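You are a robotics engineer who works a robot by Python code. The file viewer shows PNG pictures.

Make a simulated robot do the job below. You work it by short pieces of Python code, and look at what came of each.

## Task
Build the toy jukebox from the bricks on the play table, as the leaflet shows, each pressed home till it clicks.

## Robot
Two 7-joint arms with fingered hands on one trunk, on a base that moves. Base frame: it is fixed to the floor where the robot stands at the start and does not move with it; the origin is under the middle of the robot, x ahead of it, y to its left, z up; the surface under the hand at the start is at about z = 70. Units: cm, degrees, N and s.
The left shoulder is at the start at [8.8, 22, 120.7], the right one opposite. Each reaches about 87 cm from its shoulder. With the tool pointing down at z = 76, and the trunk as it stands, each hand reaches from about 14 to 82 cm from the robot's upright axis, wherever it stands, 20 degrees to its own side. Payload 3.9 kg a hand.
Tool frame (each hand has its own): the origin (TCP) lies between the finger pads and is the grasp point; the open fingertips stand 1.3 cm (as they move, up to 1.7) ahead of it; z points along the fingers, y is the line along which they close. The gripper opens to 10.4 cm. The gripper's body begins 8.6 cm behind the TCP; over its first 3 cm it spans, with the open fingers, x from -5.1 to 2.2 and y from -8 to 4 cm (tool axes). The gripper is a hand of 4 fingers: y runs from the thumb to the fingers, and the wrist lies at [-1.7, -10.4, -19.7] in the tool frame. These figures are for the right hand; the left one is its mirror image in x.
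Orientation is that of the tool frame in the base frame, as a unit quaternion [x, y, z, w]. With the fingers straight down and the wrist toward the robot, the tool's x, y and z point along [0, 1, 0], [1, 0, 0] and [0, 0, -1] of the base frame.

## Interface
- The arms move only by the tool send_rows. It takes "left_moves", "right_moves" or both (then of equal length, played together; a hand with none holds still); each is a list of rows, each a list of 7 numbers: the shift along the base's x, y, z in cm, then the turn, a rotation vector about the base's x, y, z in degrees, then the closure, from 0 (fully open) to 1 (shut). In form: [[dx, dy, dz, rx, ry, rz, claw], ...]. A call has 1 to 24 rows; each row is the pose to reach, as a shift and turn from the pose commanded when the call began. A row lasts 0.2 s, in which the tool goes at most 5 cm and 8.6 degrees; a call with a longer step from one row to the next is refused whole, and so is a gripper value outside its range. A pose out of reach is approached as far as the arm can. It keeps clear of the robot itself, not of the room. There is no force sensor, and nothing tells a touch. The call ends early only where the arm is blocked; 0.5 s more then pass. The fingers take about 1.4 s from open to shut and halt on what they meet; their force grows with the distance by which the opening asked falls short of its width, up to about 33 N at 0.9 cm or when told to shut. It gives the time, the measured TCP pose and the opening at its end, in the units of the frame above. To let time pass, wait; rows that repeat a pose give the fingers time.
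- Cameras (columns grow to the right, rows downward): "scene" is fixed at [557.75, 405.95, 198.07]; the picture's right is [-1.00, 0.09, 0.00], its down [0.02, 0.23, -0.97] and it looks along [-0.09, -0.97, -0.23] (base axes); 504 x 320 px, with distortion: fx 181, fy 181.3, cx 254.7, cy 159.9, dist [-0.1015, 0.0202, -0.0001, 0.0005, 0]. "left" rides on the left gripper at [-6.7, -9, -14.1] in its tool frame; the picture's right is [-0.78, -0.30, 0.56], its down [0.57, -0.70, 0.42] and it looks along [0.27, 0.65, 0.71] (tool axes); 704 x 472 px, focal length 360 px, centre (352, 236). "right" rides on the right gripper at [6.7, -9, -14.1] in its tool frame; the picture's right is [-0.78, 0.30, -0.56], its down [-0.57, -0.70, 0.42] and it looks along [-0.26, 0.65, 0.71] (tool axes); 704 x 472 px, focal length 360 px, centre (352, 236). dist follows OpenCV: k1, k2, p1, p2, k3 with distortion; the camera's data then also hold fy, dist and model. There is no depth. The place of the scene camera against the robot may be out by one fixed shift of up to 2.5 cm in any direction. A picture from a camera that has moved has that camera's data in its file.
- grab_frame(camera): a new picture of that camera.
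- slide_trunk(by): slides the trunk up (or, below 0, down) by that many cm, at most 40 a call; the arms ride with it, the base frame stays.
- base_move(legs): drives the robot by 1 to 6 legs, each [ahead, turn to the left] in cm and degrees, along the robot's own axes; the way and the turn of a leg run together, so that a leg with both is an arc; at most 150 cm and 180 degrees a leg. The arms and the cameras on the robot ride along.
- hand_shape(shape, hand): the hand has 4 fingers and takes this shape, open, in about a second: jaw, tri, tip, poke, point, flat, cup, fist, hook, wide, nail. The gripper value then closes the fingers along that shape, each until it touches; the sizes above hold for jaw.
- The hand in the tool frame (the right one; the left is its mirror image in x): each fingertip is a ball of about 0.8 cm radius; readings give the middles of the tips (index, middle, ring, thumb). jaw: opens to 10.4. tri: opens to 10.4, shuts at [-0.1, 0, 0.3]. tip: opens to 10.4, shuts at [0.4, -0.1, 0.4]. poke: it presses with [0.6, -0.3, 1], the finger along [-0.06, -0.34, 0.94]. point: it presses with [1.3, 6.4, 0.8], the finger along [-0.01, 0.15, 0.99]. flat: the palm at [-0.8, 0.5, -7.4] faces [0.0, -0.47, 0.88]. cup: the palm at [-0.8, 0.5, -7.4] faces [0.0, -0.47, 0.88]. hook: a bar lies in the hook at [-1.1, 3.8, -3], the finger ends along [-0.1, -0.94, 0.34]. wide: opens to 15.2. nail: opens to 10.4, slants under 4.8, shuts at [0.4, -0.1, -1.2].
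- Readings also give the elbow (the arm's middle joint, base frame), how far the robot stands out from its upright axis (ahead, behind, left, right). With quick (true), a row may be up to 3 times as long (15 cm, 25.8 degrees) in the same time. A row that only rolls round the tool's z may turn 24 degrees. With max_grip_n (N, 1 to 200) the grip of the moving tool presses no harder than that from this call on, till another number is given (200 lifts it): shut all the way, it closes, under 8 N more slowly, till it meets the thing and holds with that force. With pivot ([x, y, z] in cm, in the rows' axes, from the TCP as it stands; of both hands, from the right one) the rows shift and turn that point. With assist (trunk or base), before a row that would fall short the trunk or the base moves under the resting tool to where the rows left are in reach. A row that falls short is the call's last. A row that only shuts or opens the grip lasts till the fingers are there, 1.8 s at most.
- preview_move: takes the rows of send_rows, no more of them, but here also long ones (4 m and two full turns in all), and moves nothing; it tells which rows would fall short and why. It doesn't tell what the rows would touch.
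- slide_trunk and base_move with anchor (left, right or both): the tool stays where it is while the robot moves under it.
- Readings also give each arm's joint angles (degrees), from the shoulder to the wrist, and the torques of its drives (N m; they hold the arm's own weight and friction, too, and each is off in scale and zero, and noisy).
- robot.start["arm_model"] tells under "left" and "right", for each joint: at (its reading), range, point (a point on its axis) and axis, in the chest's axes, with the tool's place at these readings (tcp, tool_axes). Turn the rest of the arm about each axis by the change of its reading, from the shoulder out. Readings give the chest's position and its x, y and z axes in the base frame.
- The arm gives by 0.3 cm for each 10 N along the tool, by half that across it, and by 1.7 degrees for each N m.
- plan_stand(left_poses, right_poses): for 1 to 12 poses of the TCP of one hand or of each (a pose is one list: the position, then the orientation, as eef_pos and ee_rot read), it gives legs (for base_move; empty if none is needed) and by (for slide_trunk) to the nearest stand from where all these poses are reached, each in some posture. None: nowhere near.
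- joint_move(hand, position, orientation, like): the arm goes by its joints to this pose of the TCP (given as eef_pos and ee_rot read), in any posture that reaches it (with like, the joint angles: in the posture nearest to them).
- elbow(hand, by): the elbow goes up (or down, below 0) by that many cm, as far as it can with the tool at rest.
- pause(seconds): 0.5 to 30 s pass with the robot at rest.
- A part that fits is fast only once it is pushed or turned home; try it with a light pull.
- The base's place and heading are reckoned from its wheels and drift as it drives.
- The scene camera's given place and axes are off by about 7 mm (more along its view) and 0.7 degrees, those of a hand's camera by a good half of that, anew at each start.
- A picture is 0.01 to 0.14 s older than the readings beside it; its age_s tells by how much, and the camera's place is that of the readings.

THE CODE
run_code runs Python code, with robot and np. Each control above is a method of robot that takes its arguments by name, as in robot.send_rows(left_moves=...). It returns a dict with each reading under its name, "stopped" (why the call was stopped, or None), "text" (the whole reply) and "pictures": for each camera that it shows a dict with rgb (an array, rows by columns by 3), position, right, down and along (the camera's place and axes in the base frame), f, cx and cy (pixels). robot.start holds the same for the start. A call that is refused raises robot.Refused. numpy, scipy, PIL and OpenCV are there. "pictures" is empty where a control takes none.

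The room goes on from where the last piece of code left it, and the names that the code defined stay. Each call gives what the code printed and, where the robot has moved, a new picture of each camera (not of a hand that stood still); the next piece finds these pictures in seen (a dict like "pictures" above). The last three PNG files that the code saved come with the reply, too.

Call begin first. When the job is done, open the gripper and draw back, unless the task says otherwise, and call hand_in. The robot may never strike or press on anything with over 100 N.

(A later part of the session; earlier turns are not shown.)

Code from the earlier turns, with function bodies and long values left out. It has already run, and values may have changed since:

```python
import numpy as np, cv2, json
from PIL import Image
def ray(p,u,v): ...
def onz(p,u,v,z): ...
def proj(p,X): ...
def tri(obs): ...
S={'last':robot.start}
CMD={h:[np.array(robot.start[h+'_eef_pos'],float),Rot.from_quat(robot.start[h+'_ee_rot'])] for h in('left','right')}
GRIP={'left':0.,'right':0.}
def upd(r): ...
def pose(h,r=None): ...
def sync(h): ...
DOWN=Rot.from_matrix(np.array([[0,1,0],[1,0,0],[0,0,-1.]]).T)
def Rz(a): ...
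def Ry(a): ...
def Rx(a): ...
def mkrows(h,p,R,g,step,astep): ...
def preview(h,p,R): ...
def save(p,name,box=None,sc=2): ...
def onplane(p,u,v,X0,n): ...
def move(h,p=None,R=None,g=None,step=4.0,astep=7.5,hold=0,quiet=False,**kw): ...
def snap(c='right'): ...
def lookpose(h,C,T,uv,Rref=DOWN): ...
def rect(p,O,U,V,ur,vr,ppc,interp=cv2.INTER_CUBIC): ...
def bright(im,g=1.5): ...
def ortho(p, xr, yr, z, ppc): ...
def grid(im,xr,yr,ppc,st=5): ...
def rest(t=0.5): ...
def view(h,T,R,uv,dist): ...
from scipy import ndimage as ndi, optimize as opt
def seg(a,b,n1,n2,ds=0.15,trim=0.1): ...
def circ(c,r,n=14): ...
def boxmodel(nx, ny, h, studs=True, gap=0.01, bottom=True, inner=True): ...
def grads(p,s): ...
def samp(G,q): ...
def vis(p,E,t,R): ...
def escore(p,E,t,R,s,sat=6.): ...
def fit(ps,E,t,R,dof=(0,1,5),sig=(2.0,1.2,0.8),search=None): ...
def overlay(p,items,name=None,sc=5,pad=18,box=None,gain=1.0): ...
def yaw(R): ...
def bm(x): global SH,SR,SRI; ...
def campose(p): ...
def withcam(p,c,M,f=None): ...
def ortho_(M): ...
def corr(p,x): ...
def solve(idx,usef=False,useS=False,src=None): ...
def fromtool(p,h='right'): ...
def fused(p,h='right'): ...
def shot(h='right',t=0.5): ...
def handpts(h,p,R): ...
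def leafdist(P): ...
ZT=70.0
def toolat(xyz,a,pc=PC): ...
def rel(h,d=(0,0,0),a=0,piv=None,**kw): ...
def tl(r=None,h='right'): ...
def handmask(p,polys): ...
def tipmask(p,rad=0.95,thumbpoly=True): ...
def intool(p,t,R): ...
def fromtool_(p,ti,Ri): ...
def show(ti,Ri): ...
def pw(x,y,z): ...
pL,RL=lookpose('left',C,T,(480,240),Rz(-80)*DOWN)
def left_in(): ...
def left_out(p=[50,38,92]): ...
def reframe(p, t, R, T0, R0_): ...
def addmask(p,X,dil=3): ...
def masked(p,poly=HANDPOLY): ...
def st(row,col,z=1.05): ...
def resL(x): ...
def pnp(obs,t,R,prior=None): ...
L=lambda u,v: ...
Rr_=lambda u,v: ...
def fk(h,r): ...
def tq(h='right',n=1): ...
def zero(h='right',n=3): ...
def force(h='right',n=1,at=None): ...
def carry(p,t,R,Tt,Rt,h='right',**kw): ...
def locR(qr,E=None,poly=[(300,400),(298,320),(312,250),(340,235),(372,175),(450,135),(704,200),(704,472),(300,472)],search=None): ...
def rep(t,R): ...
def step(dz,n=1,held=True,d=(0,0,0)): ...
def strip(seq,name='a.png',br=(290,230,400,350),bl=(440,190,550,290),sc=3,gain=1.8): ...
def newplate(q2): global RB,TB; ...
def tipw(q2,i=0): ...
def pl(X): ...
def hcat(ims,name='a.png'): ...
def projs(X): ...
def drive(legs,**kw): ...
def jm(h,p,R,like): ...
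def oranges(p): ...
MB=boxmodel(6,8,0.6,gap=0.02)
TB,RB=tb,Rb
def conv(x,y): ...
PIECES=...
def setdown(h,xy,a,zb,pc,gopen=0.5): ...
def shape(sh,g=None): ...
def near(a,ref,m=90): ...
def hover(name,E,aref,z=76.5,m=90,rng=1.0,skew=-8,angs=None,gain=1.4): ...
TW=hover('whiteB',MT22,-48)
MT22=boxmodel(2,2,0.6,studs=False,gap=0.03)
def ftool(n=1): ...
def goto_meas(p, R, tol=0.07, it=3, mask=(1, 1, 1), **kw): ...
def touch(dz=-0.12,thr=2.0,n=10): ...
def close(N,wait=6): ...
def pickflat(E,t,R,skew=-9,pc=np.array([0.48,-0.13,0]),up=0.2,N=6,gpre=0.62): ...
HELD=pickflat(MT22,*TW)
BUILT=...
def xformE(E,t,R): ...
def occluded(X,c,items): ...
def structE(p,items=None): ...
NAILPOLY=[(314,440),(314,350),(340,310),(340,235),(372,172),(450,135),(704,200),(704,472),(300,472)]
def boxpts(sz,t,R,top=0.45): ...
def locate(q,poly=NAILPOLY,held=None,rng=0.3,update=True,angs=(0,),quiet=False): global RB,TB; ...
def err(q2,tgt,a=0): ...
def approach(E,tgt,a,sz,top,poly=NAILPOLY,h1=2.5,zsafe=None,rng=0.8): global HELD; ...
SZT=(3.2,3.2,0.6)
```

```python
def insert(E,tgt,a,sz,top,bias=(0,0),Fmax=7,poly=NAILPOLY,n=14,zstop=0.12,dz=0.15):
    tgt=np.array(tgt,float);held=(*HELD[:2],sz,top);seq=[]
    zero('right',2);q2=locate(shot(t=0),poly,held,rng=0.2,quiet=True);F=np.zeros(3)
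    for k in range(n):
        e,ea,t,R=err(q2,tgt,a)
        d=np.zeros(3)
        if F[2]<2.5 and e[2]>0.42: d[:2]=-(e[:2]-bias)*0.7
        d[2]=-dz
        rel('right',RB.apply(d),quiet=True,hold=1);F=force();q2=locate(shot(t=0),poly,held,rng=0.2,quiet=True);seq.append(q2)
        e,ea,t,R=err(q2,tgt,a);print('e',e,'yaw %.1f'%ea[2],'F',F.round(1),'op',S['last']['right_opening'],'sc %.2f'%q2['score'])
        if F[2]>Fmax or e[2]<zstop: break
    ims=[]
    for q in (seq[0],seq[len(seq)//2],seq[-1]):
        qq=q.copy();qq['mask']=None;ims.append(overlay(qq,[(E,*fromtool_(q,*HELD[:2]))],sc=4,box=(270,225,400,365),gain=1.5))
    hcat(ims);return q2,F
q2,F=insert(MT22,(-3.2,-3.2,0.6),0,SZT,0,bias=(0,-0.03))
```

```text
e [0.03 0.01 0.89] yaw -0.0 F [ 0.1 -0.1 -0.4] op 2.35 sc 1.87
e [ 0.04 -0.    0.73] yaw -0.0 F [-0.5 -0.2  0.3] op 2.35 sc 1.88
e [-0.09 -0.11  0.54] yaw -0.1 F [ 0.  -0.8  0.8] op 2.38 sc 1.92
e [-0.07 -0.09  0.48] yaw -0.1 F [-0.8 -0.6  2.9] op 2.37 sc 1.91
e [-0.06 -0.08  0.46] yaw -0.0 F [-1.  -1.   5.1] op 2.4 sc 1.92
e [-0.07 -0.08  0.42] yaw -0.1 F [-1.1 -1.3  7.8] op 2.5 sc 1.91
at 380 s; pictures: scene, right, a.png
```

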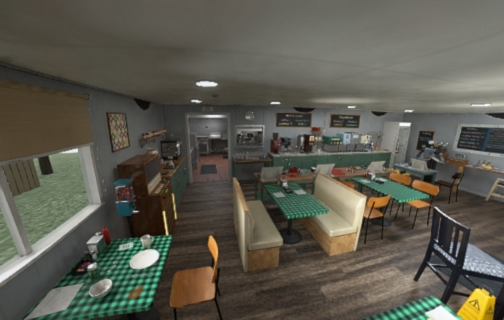

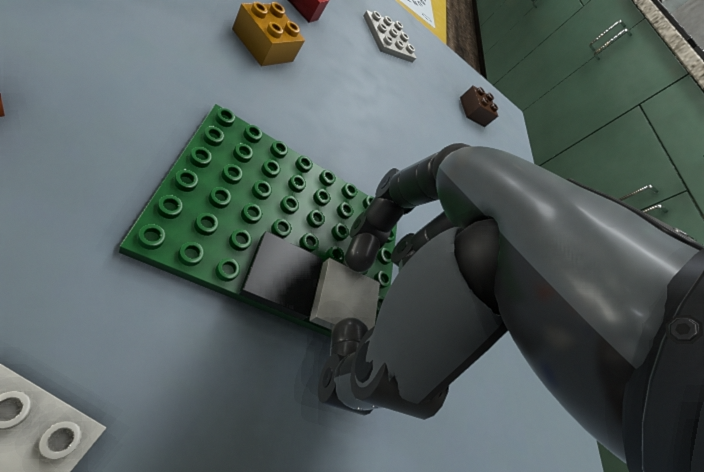

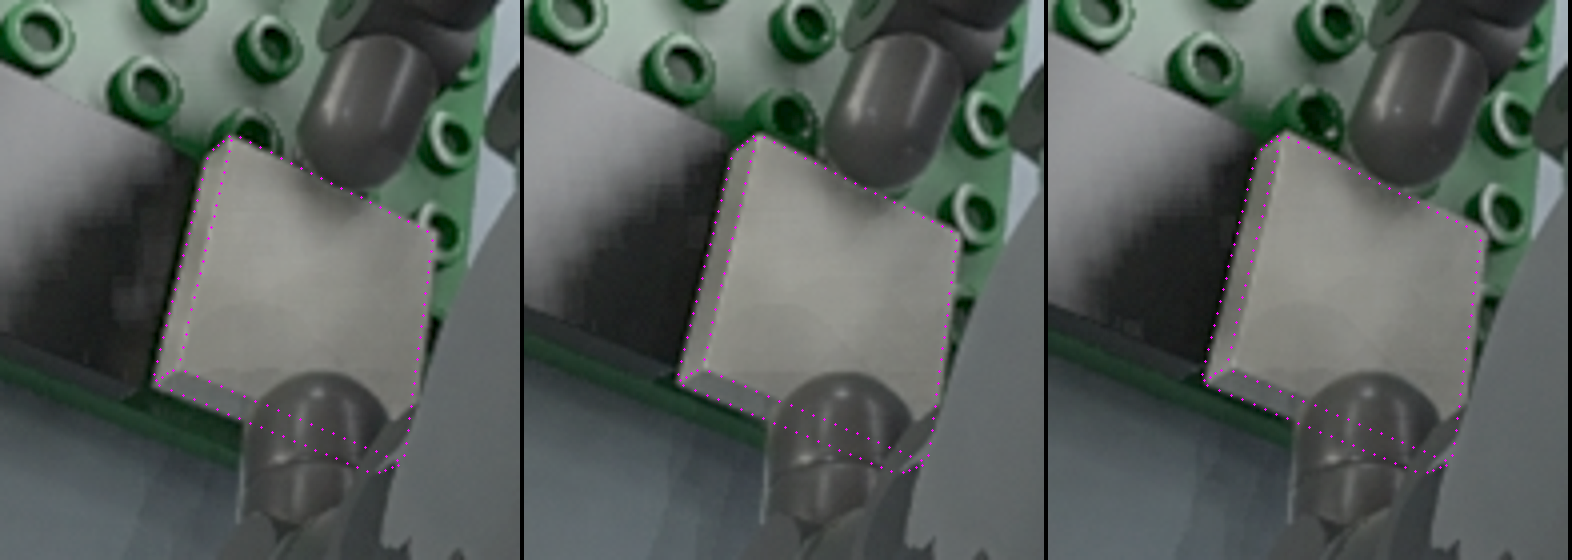

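```python
def probe(d,tgt,a=0,sz=SZT,top=0,poly=NAILPOLY):
    rel('right',RB.apply(np.array(d,float)),quiet=True,hold=2);F=force();q2=locate(shot(t=0),poly,(*HELD[:2],sz,top),rng=0.2,quiet=True)
    e,ea,t,R=err(q2,np.array(tgt),a);print('e',e,'yaw %.1f'%ea[2],'F',F.round(1),'op',S['last']['right_opening'],'TB',TB[:2]);return q2,e,F
tg=(-3.2,-3.2,0.6)
probe([0,0,0.4],tg);probe([0.1,0.1,0],tg)
for k in range(4):
    q2,e,F=probe([0,0,-0.15],tg)
    if F[2]>8: break
```

```text
e [-0.   -0.18  0.5 ] yaw -0.0 F [-0.4 -0.1 -0.2] op 2.45 TB [ 59.5  -44.55]
e [ 0.12 -0.1   0.5 ] yaw -0.1 F [ 0.5 -0.5 -0.9] op 2.45 TB [ 59.63 -44.51]
e [ 0.15 -0.01  0.45] yaw -0.1 F [ 1.  -1.   1.1] op 2.45 TB [ 59.6  -44.54]
e [ 0.15 -0.01  0.44] yaw -0.1 F [-0.7 -0.9  4. ] op 2.47 TB [ 59.6  -44.54]
e [ 0.16 -0.01  0.43] yaw -0.1 F [-1.  -1.6  5.7] op 2.48 TB [ 59.64 -44.59]
e [0.16 0.07 0.4 ] yaw -0.1 F [ 0.1 -2.9  7.2] op 2.53 TB [ 59.6  -44.63]
at 384 s; pictures: scene
```

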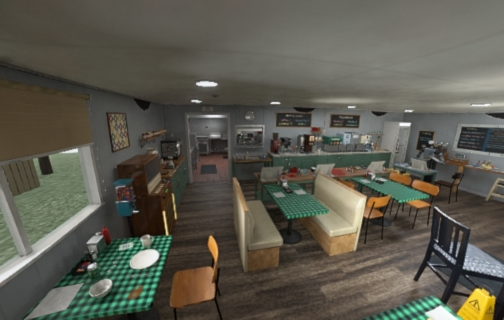

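```python
q2,e,F=probe([0,0,0.5],tg);q2,e,F=probe([-e[0]*0.9,-e[1]*0.5,0],tg)
for k in range(8):
    q2,e,F=probe([0,0,-0.15],tg)
    if F[2]>12: break
qq=q2.copy();qq['mask']=None;overlay(qq,[(MT22,*fromtool_(q2,*HELD[:2])),(MT22,pw(-3.2,-3.2,0.9),RB)],'a.png',sc=6,box=(270,225,400,365),gain=1.5)
```

```text
e [0.12 0.08 0.45] yaw 0.2 F [ 1.  -0.8  0.2] op 2.47 TB [ 59.63 -44.44]
e [0.1  0.02 0.45] yaw 0.3 F [1.5 0.8 1.2] op 2.47 TB [ 59.55 -44.52]
e [ 0.08 -0.01  0.45] yaw 0.2 F [0.7 0.6 2.3] op 2.47 TB [ 59.55 -44.51]
e [ 0.09 -0.01  0.42] yaw 0.3 F [0.1 1.1 5.4] op 2.52 TB [ 59.55 -44.42]
e [ 0.09 -0.02  0.39] yaw 0.3 F [1.5 0.6 7.3] op 2.55 TB [ 59.56 -44.43]
e [ 0.1  -0.02  0.35] yaw 0.3 F [-1.1  0.7 11.5] op 2.61 TB [ 59.56 -44.34]
e [ 0.1  -0.02  0.35] yaw 0.4 F [-1.2  0.3 11.7] op 2.61 TB [ 59.52 -44.37]
e [ 0.05 -0.    0.34] yaw 0.3 F [ 1.  -0.5 14.1] op 2.68 TB [ 59.61 -44.41]
at 390 s; pictures: scene, a.png
```

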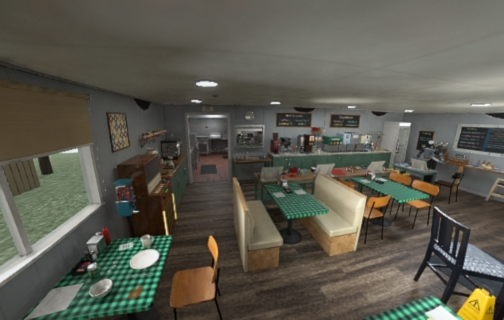

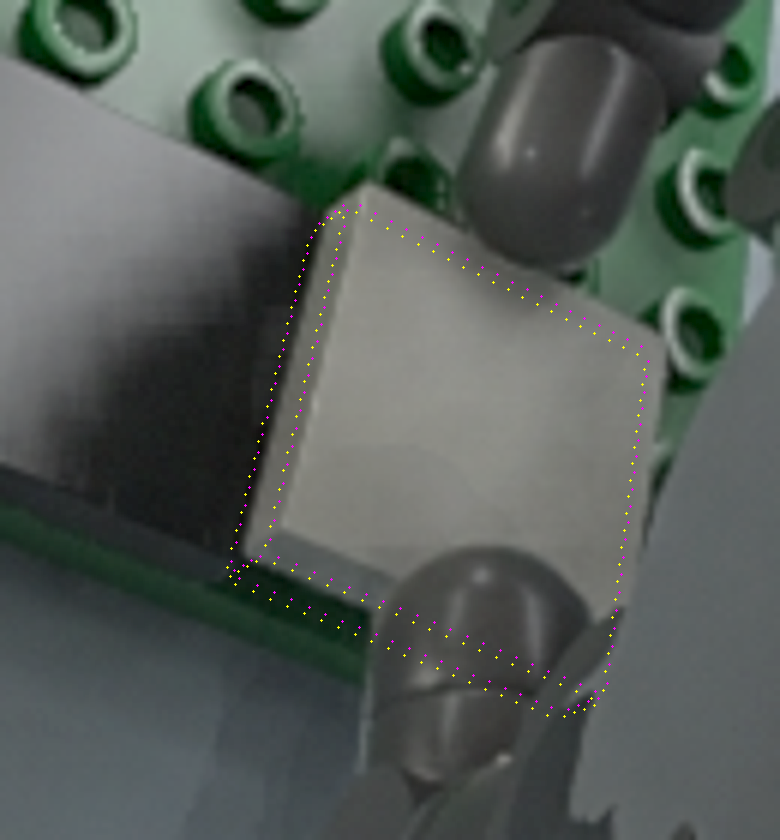

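```python
def seepiece(q2,E,t,R,dof=(0,1,5),rng=0.3):
    qq=q2.copy();tipmask(qq)
    t,R,s=fit(qq,E,t,R,dof=dof,search=(rng,0.07,[0]) if rng else None,sig=(1.0,0.8));return t,R,s
t,R,s=seepiece(q2,MT22,pw(-3.1,-3.2,1.05),RB);print(rep(t,R),s)
t,R,s=seepiece(q2,MT22,t,R,dof=(0,1,2,5),rng=0);print(rep(t,R),s)
q2,e,F=probe([0,0,0.9],tg)
t,R,s=seepiece(q2,MT22,pw(-3.1,-3.2,1.05),RB);print(rep(t,R),s,show(*intool(q2,t,R)))
t,R,s=seepiece(q2,MT22,t,R,dof=(0,1,2,5),rng=0);print(rep(t,R),s,show(*intool(q2,t,R)))
qq=q2.copy();qq['mask']=None;overlay(qq,[(MT22,t,R),(MT22,pw(-3.2,-3.2,1.05),RB)],'a.png',sc=6,box=(270,225,400,365),gain=1.5)
```

```text
in plate: [-3.01 -3.23  1.05] rot [ 0.    0.   -0.18] 2.0070554772366322
in plate: [-3.11 -3.15  1.22] rot [ 0.    0.   -0.44] 2.0290476054569684
e [-0.   -0.01  0.43] yaw 0.3 F [-0.5  0.3  1.2] op 2.5 TB [ 59.48 -44.46]
in plate: [-3.04 -3.22  1.05] rot [ 0.    0.   -0.16] 2.0567459634546403 pos [ 0.49 -0.09 -0.04] rot(hand axes fwd,left,up) [ 0.2  -0.02  9.16]
in plate: [-3.04 -3.22  1.05] rot [ 0.    0.   -0.15] 2.056762858988847 pos [ 0.49 -0.09 -0.03] rot(hand axes fwd,left,up) [ 0.2  -0.02  9.17]
at 391 s; pictures: scene, a.png
```

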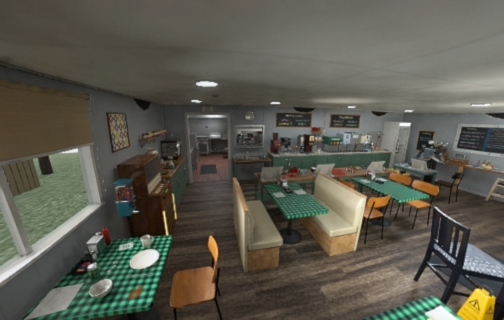

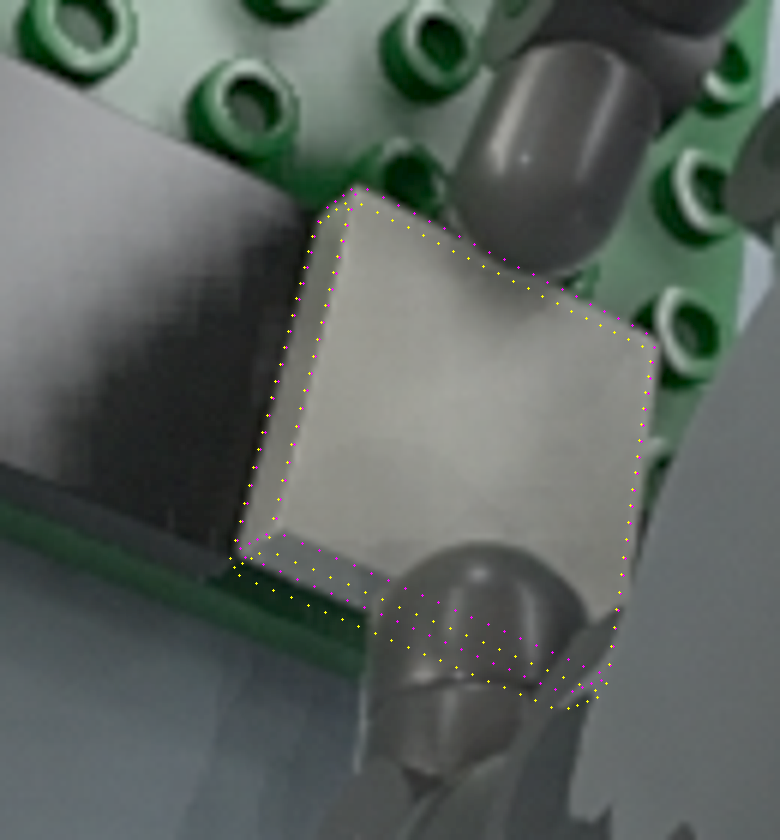

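```python
def obspose(Tl=(-2,0,2),az=110,el=20,d=30,uv=(480,240),yw=-80):
    T=pw(*Tl);a_=np.radians(az);e_=np.radians(el)
    C=T+d*np.array([np.cos(e_)*np.cos(a_),np.cos(e_)*np.sin(a_),np.sin(e_)])
    return lookpose('left',C,T,uv,Rz(yw)*DOWN)
def left_in(*a,**k):
    global pL,RL
    pL,RL=obspose(*a,**k);H=handpts('left',pL,RL);print(pL,'minz',H[:,2].min().round(1),'leaf',leafdist(H).round(1))
    assert H[:,2].min()>74 and leafdist(H)>4
    txt=preview('left',pL,RL)
    if 'every row' not in txt: print(txt);return
    move('left',pL+[-4,10,6],RL,quiet=True);move('left',pL,RL,step=3,quiet=True)
def left_out(p=[56,12,92]):
    move('left',pL+[-4,10,6],RL,quiet=True);move('left',p,Rz(-20)*DOWN,quiet=True)
left_in((-2,-1,2),az=104)
ql=shot('left')
save(ql,'b.png',(420,170,560,300),7)
qq=overlay(ql,[(MT22,pw(-3.2,-3.2,1.05),RB),(structE(ql),TB,RB)],'a.png',sc=7,box=(420,170,560,300),gain=1.5)
```

```text
[ 61.33 -32.22  77.33] minz 74.6 leaf 4.6
at 395 s; pictures: scene, left, b.png, a.png
```

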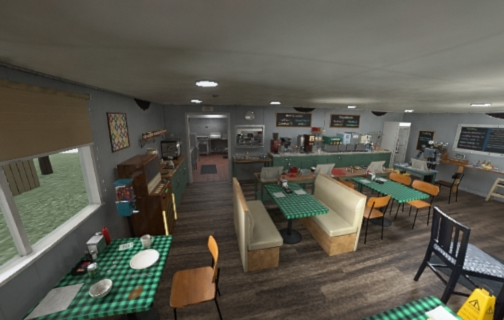

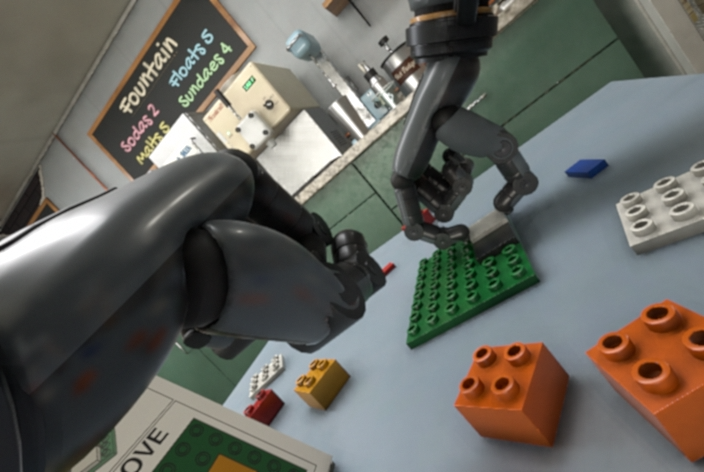

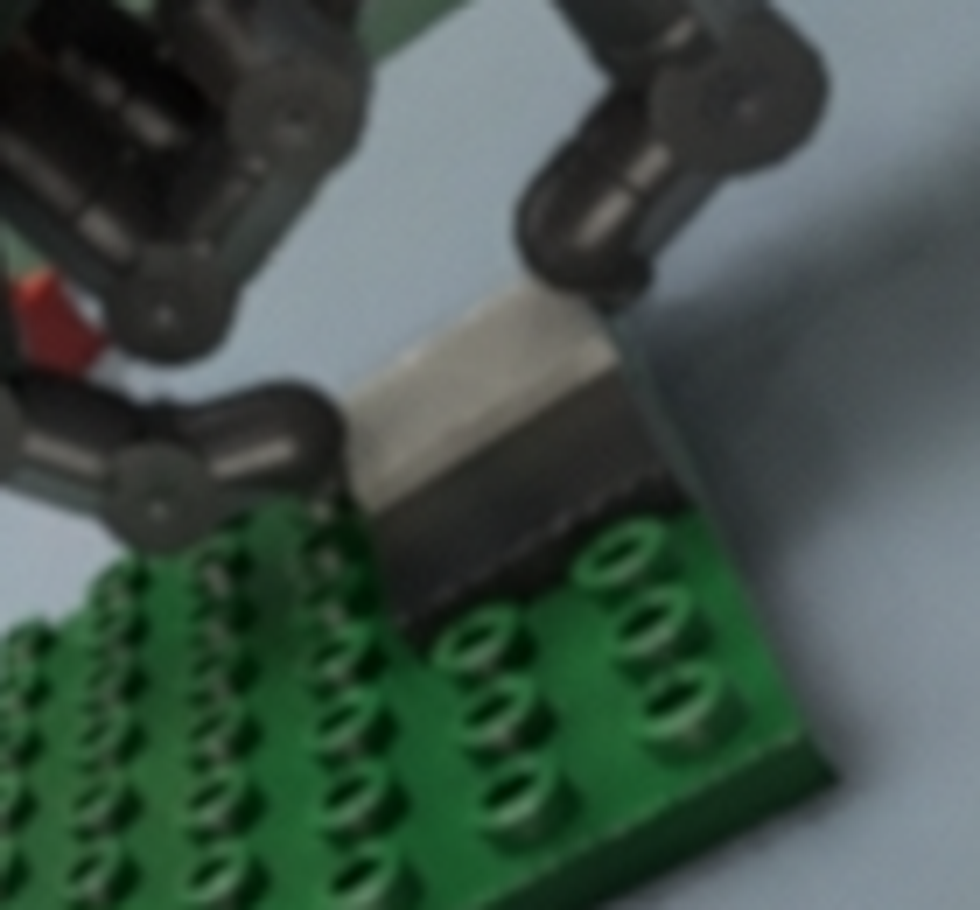

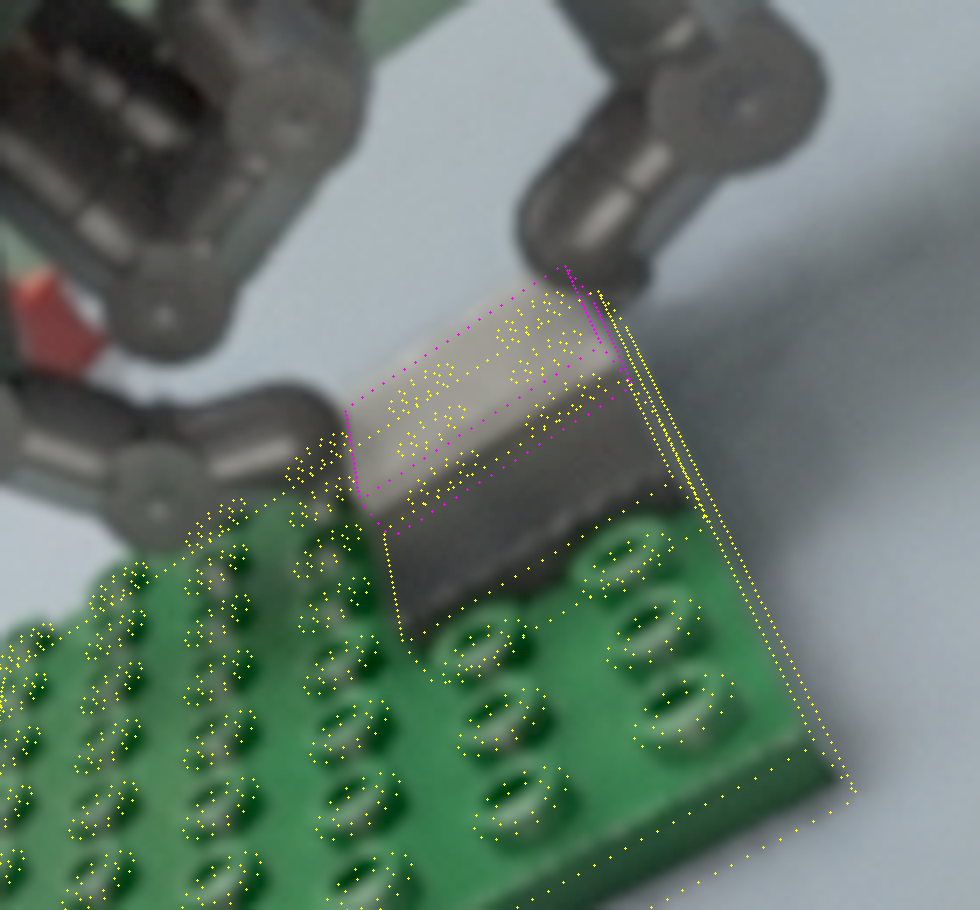

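```python
def nearE(p):
    items=[]
    for b in BUILT:
        E=b['E']
        if b['n']=='base':
            stud=E[:,2]>0.9
            r_=np.hypot(((E[:,0])%1.6)-0.8,((E[:,1])%1.6)-0.8)
            E=E[(stud&(E[:,1]>3.2)&(r_<0.35))|(~stud&(E[:,1]>6.3)&(E[:,2]>0.5))|(~stud&(E[:,0]<-4.7)&(E[:,2]>0.5))]
        else: E=E[E[:,2]>b['size'][2]-0.01]
        items.append(dict(b,E=E))
    return structE(p,items)
def locL(ql,held=None,rng=4):
    qm=ql.copy()
    if held is not None: qm=addmask(qm,held,1)
    E=nearE(ql);E=E[vis(qm,E,TB,RB)]
    def f(x,s=1.0):
        q=qm.copy();q['cx']=ql['cx']+x[0];q['cy']=ql['cy']+x[1];return -escore(q,E,TB,RB,s)/len(E)
    grads(qm,1.0)
    g=[(f((a,b)),a,b) for a in np.arange(-rng,rng+.1,0.5) for b in np.arange(-rng,rng+.1,0.5)];_,a,b=min(g)
    r=opt.minimize(f,[a,b],method='Nelder-Mead',options=dict(initial_simplex=np.array([[a,b],[a+.3,b],[a,b+.3]])))
    q=ql.copy();q['cx']=ql['cx']+r.x[0];q['cy']=ql['cy']+r.x[1];q['E']=E;print('left shift',r.x,round(-r.fun,2));return q
ql2=locL(ql)
qq=q2.copy();tipmask(qq)
Et=MT22[MT22[:,2]>0.3]
t,R,s=fit([qq,ql2],Et,pw(-3.1,-3.2,1.05),RB,dof=(0,1,2,5),sig=(1.0,0.8));print(rep(t,R),s)
overlay(ql2,[(MT22,t,R),(ql2['E'],TB,RB)],'a.png',sc=8,box=(450,195,550,295),gain=1.5)
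```

```text
left shift [-2.17 -1.59] 1.54
in plate: [-2.91 -3.32  0.85] rot [0.   0.   0.17] 1.2391549262258295
at 395 s; pictures: a.png
```

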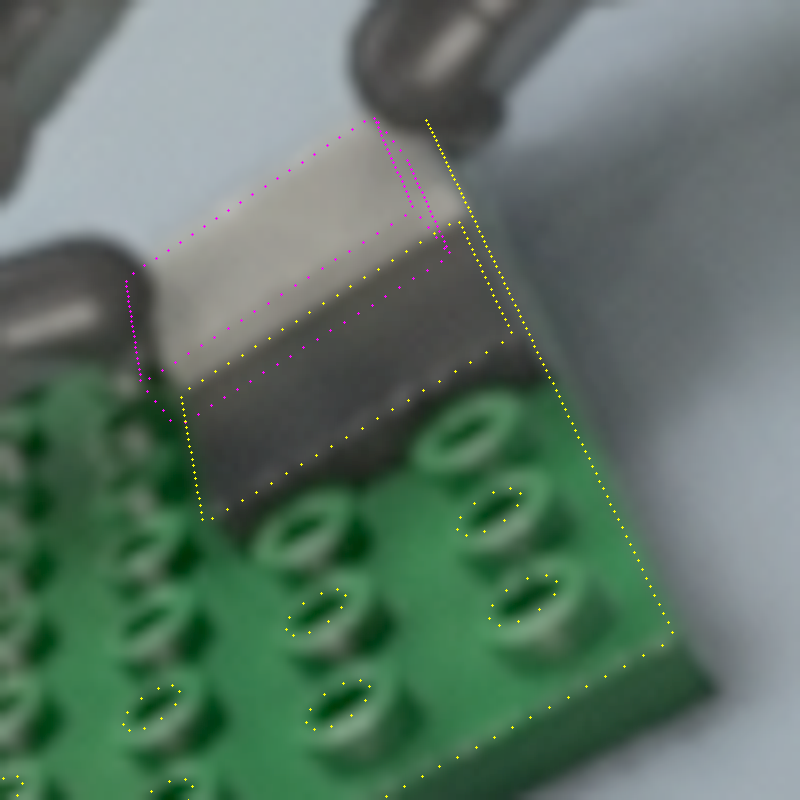

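```python
def both(E,tgt,a=0,sz=SZT,top=0,poly=NAILPOLY,z=0.45,name='a.png',fitit=True):
    q2=locate(shot(),poly,(*HELD[:2],sz,top),rng=0.2);ql2=locL(shot('left',0))
    t0=pw(*tgt)+[0,0,z];R0_=RB*Rz(a)
    print('pred',rep(*fromtool_(q2,*HELD[:2])))
    t,R,s=seepiece(q2,E,t0,R0_);print('right, z fixed',rep(t,R),round(s,2))
    qq=q2.copy();qq['mask']=None
    ur=proj(qq,t0+[0,0,0.5]);ul=proj(ql2,t0+[0,0,0.5])
    hcat([overlay(qq,[(E,t0,R0_),(q2['E'],TB,RB)],sc=6,box=(int(ur[0]-75),int(ur[1]-60),int(ur[0]+55),int(ur[1]+60)),gain=1.6),overlay(ql2,[(E,t0,R0_),(ql2['E'],TB,RB)],sc=8,box=(int(ul[0]-45),int(ul[1]-40),int(ul[0]+45),int(ul[1]+50)),gain=1.6)],name)
    return q2,ql2
q2,ql2=both(MT22,tg)
```

```text
plate d [ 0.03 -0.04  0.05] -0.33 score 1.91 left shift [-1.52 -1.66] 1.52
pred in plate: [-3.17 -3.19  1.02] rot [0.09 0.05 0.66]
right, z fixed in plate: [-3.21 -3.19  1.05] rot [0.   0.   0.36] 1.93
at 396 s; pictures: scene, a.png
```

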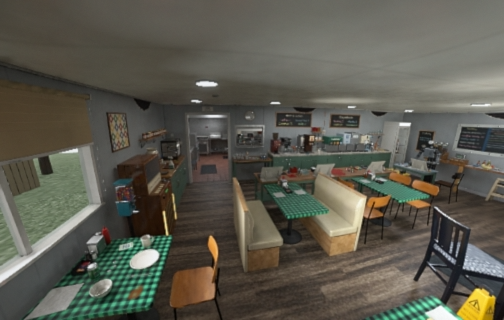

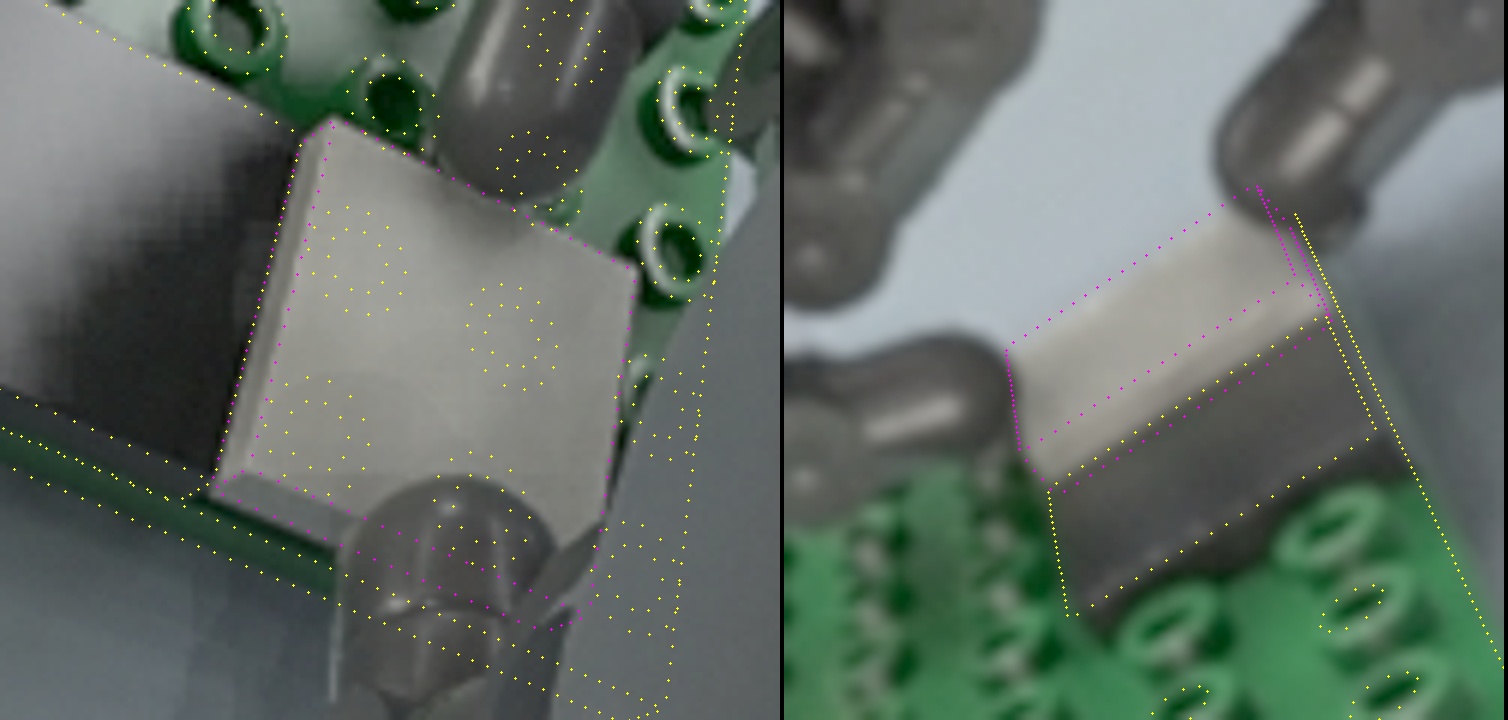

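```python
zero()
for k in range(5):
    q2,e,F=probe([0,0,-0.15],tg)
    qq=q2.copy();tipmask(qq);t,R,s=fit(qq,MT22,pw(-3.2,-3.2,1.05),RB,dof=(0,1,5),sig=(1.0,0.8));print('    ',rep(t,R))
    if F[2]>7: break
q2,ql2=both(MT22,tg)
```

```text
e [0.03 0.02 0.4 ] yaw 0.4 F [ 0.  -1.6  1.4] op 2.39 TB [ 59.48 -44.44]
     in plate: [-3.21 -3.18  1.05] rot [0.   0.   0.16]
e [0.03 0.02 0.38] yaw 0.2 F [-1.8 -0.6  3.6] op 2.42 TB [ 59.51 -44.45]
     in plate: [-3.22 -3.19  1.05] rot [0.   0.   0.52]
e [0.03 0.02 0.31] yaw 0.2 F [-2.2 -1.2  7.4] op 2.5 TB [ 59.61 -44.49]
     in plate: [-3.23 -3.2   1.05] rot [0.   0.   0.77]
  plate d [ 0.   -0.    0.04] 0.01 score 1.92 left shift [-0.03 -0.24] 1.47
pred in plate: [-3.17 -3.18  0.91] rot [ 0.19 -0.12  0.18]
right, z fixed in plate: [-3.23 -3.19  1.05] rot [0.   0.   0.54] 1.87
at 400 s; pictures: scene, a.png
```

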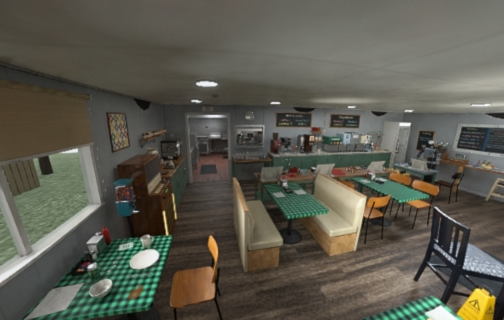

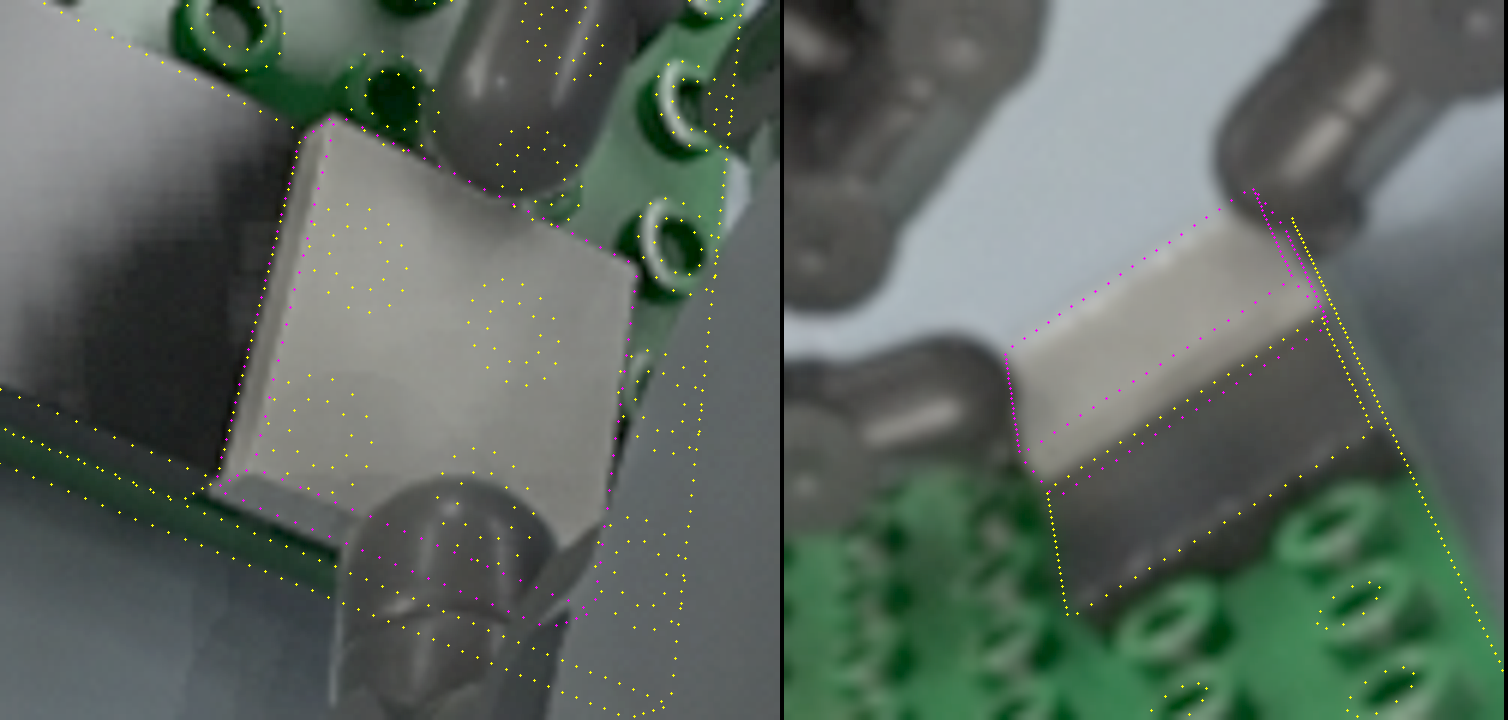

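```python
def release(F,gopen=0.58,up=4):
    if F[2]>3: rel('right',[0,0,min(1.0,(F[2]-2)*0.05)],quiet=True,hold=1)
    move('right',g=gopen,quiet=True,hold=3)
    rel('right',[0,0,1.5],step=0.75,quiet=True);rel('right',[0,0,up-1.5],step=2,quiet=True)
def topoke():
    for via in('jaw','flat','point','fist'):
        upd(robot.hand_shape(shape=via,hand='right'));r=upd(robot.hand_shape(shape='poke',hand='right'));GRIP['right']=0
        r=rest(0.8);f=np.array(r['right_fingertips']);print(via,f[0],f[3])
        if abs(f[0][1])<0.45 and f[3][0]<1.2: return True
    return False
release(F,up=5)
print(topoke())
```

```text
jaw [ 0.61 -0.8  -0.06] [ 1.66 -0.24 -3.43]
flat [ 0.62 -1.35 -0.34] [ 1.7   1.81 -4.49]
point [ 0.57 -0.88 -0.09] [ 1.72 -0.05 -3.34]
fist [ 0.56 -1.02 -0.12] [ 1.87 -0.2  -3.5 ]
False
at 418 s; pictures: scene, right
```

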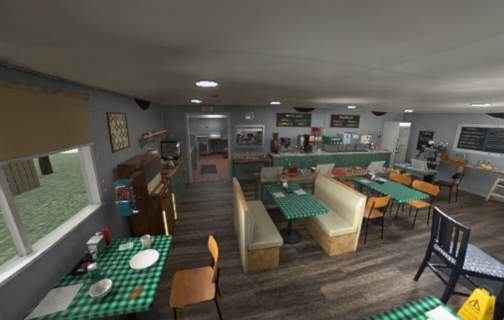

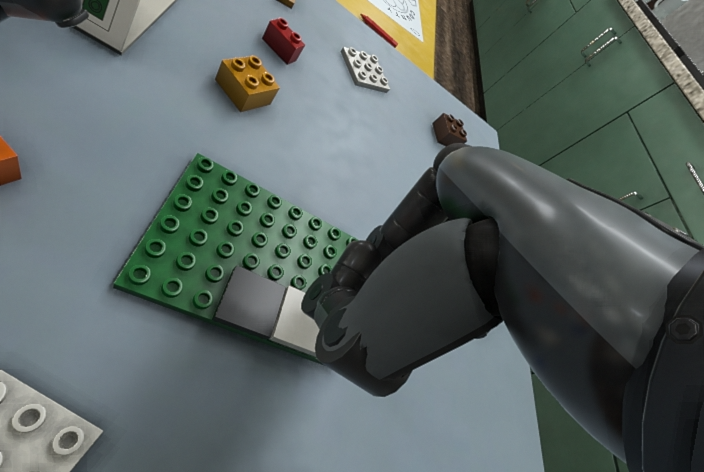

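```python
rel('right',[-4,-2,3],quiet=True)
for k in range(2):
    upd(robot.hand_shape(shape='jaw',hand='right'))
    r=upd(robot.hand_shape(shape='point',hand='right'));GRIP['right']=0;r=rest(0.8);print(r['right_fingertips'])
r=rel('right',[0,0,0.5],quiet=True,hold=3,max_grip_n=200);print(r['right_fingertips'])
ql=shot('left');save(ql,'a.png',(380,0,620,300),3.5)
```

```text
[[1.31, 6.3, -0.01], [-1.11, -0.7, -5.58], [-3.0, -1.01, -6.14], [1.82, 2.99, -2.66]]
[[1.07, 5.88, 0.28], [-1.06, -0.72, -5.58], [-3.02, -1.02, -6.07], [1.85, 2.96, -2.58]]
[[1.07, 5.88, 0.28], [-1.06, -0.72, -5.58], [-3.02, -1.02, -6.07], [1.85, 2.96, -2.58]]
at 427 s; pictures: scene, right, a.png
```

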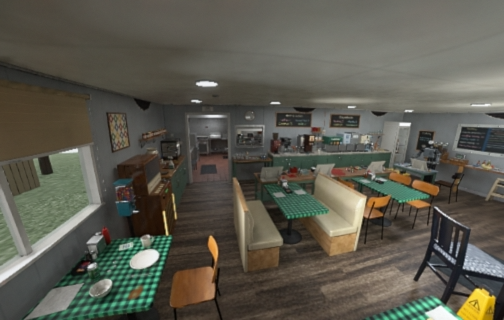

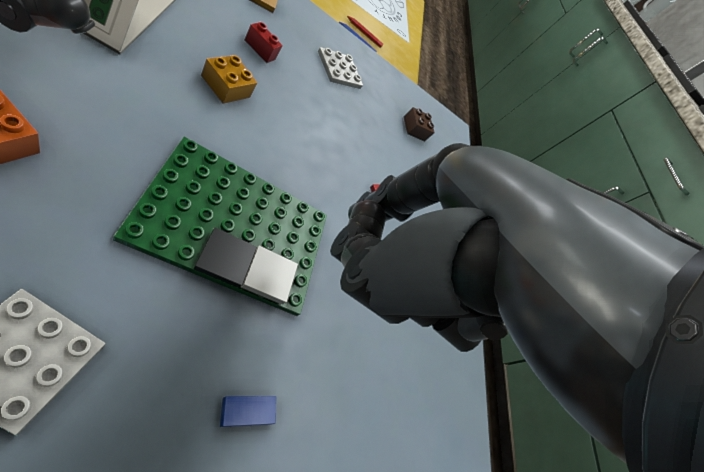

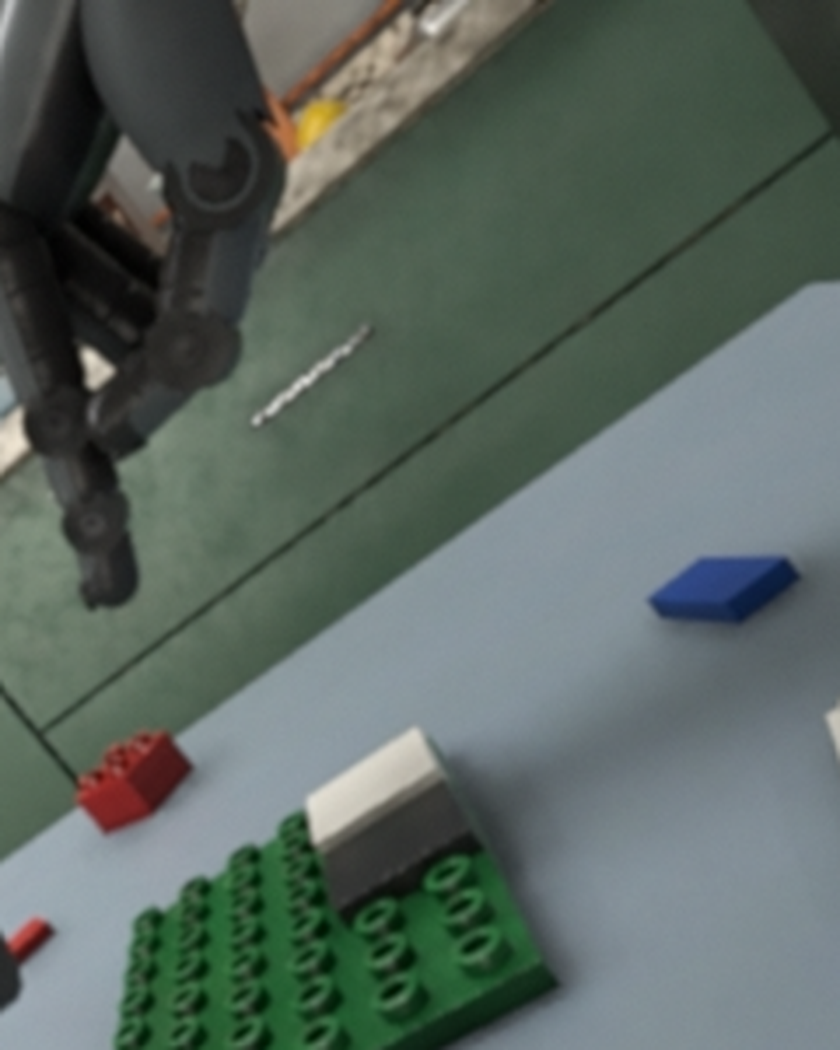

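```python
POINTPOLY=[(328,262),(345,200),(375,180),(450,135),(704,200),(704,472),(520,472),(470,360),(380,330),(335,295)]
def press(xy,ztop,Fmax=30,tilt=6,a=0,zsafe=None,n=14,clear=3.0,dz=0.22,pics=True,rball=0.72):
    # ztop: height of the touched surface when the piece is home (plate frame)
    RP=RB*Rz(a)*Ry(tilt)*DOWN;tip=np.array(S['last']['right_fingertips'][0])
    tgt=np.array([xy[0],xy[1],ztop+rball+0.45])
    p=pw(*tgt)+[0,0,1.8]-RP.apply(tip)
    txt=preview('right',p,RP)
    if 'every row' not in txt: print(txt);return
    z=max(p[2],CMD['right'][0][2])
    if CMD['right'][0][2]<z: rel('right',[0,0,z-CMD['right'][0][2]],quiet=True)
    move('right',[p[0],p[1],z],RP,step=3,quiet=True);move('right',p,RP,step=2,quiet=True)
    for h in(0.7,0.35):
        q2=locate(shot(),POINTPOLY,rng=0.5 if h>0.5 else 0.2,quiet=True)
        if q2['score']<1.3: print('poor fit',q2['score']);overlay(q2,[(q2['E'],TB,RB)],'a.png',sc=3);return
        rel('right',pw(*tgt)+[0,0,h]-tipw(q2),quiet=True,hold=1)
    zero('right',2);seq=[];z0=CMD['right'][0][2];Fl=0
    for k in range(n):
        rel('right',[0,0,-dz],quiet=True,hold=1);r=S['last'];tt,Rt=pose('right');F=force(at=tt+Rt.apply(r['right_fingertips'][0]))
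        q2=locate(shot(t=0),POINTPOLY,rng=0.2,quiet=True);w=pl(tipw(q2));seq.append((q2,shot('left',0)) if pics else (q2,))
        print('%.1fN z%+.2f xy(%+.2f,%+.2f)'%(F[2],w[2]-ztop-rball,w[0]-xy[0],w[1]-xy[1]),end=' | ')
        if F[2]>Fmax or np.abs(np.array(q2['tips'][0])-tip).max()>0.8: break
    print('tip',q2['tips'][0])
    rel('right',[0,0,z0-CMD['right'][0][2]+0.6],step=0.8,quiet=True);rel('right',[0,0,clear],step=2,quiet=True)
    return seq
def check(E,tgt,a=0,poly=POINTPOLY,left=True,h=0.6,mv=(0,-3,0)):
    if mv is not None: rel('right',RB.apply(np.array(mv,float)),quiet=True)
    q2=locate(shot(),poly,rng=0.5);t0=pw(*tgt);R0_=RB*Rz(a);out=[]
    Ev=E[~occluded(xformE(E,np.array(tgt),Rz(a))[:,:3],pl(q2['position']),BUILT)]
    best=max([fit(q2,Ev,t0+[0,0,z],R0_,dof=(2,),sig=(0.8,)) for z in(0,0.2,0.4)],key=lambda r:r[2]);print('height over home (right) %.2f'%(best[0][2]-t0[2]),round(best[2],2))
    ur=proj(q2,t0+[0,0,h]);qq=q2.copy();qq['mask']=None
    out.append(overlay(qq,[(Ev,t0,R0_)],sc=5,box=(max(0,int(ur[0]-70)),int(ur[1]-55),int(ur[0]+55),int(ur[1]+55)),gain=1.5))
    if left:
        ql2=locL(shot('left',0));ul=proj(ql2,t0+[0,0,h]);Ev=E[~occluded(xformE(E,np.array(tgt),Rz(a))[:,:3],pl(ql2['position']),BUILT)]
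        out.append(overlay(ql2,[(Ev,t0,R0_)],sc=6,box=(int(ul[0]-45),int(ul[1]-40),int(ul[0]+45),int(ul[1]+50)),gain=1.5))
    hcat(out)
seq=press((-3.2,-3.2),1.2)
check(MT22,tg)
```

```text
0.7N z+0.63 xy(+0.07,+0.13) | 0.4N z+0.41 xy(+0.20,+0.32) | 0.5N z+0.48 xy(+0.46,+0.33) | 4.0N z+0.34 xy(+0.45,+0.33) | 5.6N z+0.29 xy(+0.49,+0.36) | 6.9N z+0.21 xy(+0.58,+0.39) | 9.0N z+0.10 xy(+0.57,+0.41) | 12.2N z+0.06 xy(+0.63,+0.39) | 14.6N z+0.08 xy(+0.67,+0.39) | 15.4N z+0.08 xy(+0.69,+0.39) | 21.0N z+0.07 xy(+0.67,+0.39) | 23.8N z+0.05 xy(+0.69,+0.39) | 25.7N z+0.03 xy(+0.69,+0.39) | 28.9N z-0.01 xy(+0.71,+0.40) | tip [1.28, 6.23, -0.06]
  plate d [-0.53 -0.2  -0.01] -1.12 score 1.81 height over home (right) 0.30 2.02
left shift [-2.82  0.32] 1.52
at 444 s; pictures: scene, right, a.png
```

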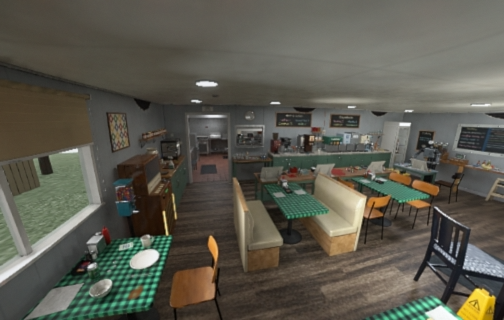

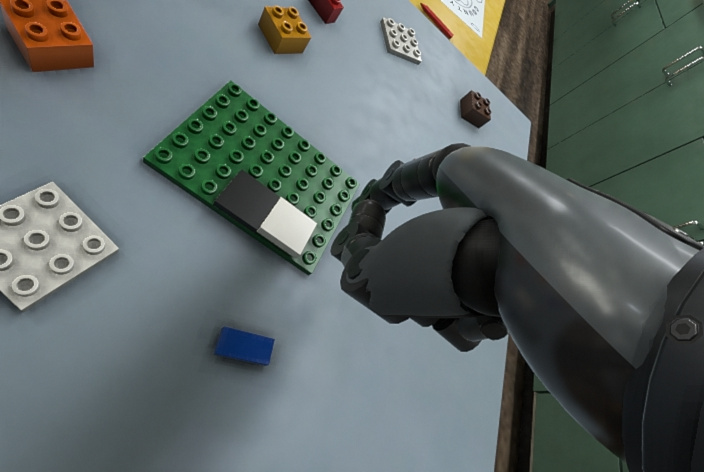

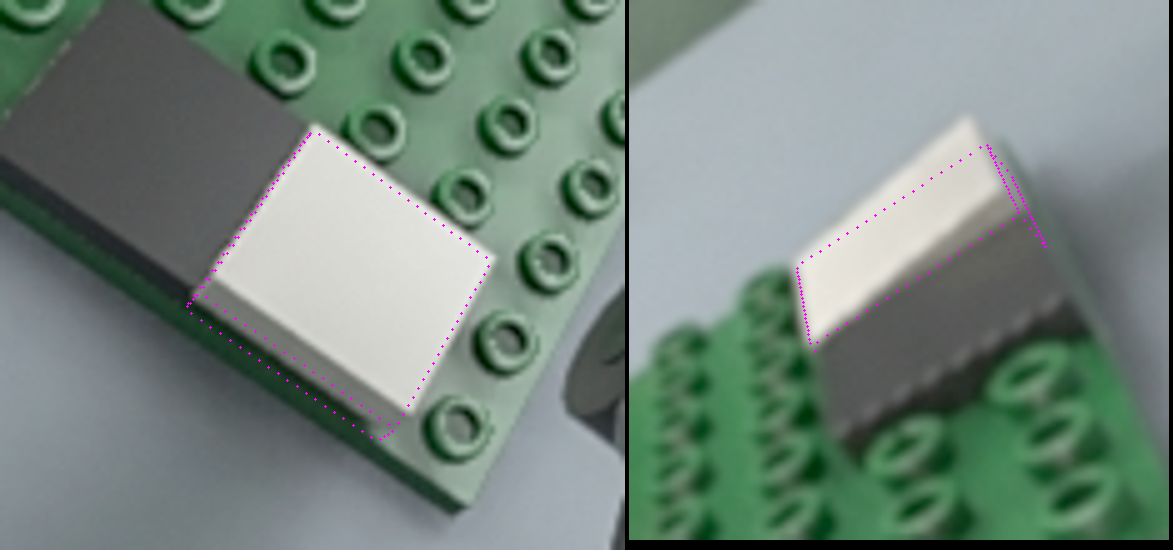

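```python
seq=press((-4.3,-3.3),1.2,n=16)
strip([seq[i] for i in(2,4,6,9,-1)],br=(300,170,410,280),bl=(450,180,560,280))
Image.open('a.png').save('b.png')
check(MT22,tg)
```

```text
0.3N z+0.69 xy(-0.03,+0.01) | 1.3N z+0.50 xy(-0.10,+0.03) | 1.9N z+0.35 xy(-0.09,+0.03) | 6.0N z+0.30 xy(-0.10,+0.06) | 7.4N z+0.13 xy(-0.12,+0.07) | 9.4N z+0.03 xy(+0.03,+0.11) | 10.2N z-0.08 xy(+0.04,+0.13) | 10.9N z+0.07 xy(+0.20,+0.06) | 14.7N z-0.07 xy(+0.15,+0.15) | 18.1N z-0.05 xy(+0.08,+0.06) | 21.9N z-0.10 xy(+0.10,+0.08) | 25.1N z-0.06 xy(+0.11,+0.07) | 27.3N z-0.08 xy(+0.11,+0.07) | 29.8N z-0.10 xy(+0.06,+0.07) | 33.0N z-0.18 xy(+0.01,+0.20) | tip [1.41, 6.33, 0.02]
  plate d [-0.48 -0.71 -0.08] -7.07 score 1.08 height over home (right) 0.17 1.11
left shift [ 8.38 -6.2 ] 1.37
at 462 s; pictures: scene, right, b.png, a.png
```

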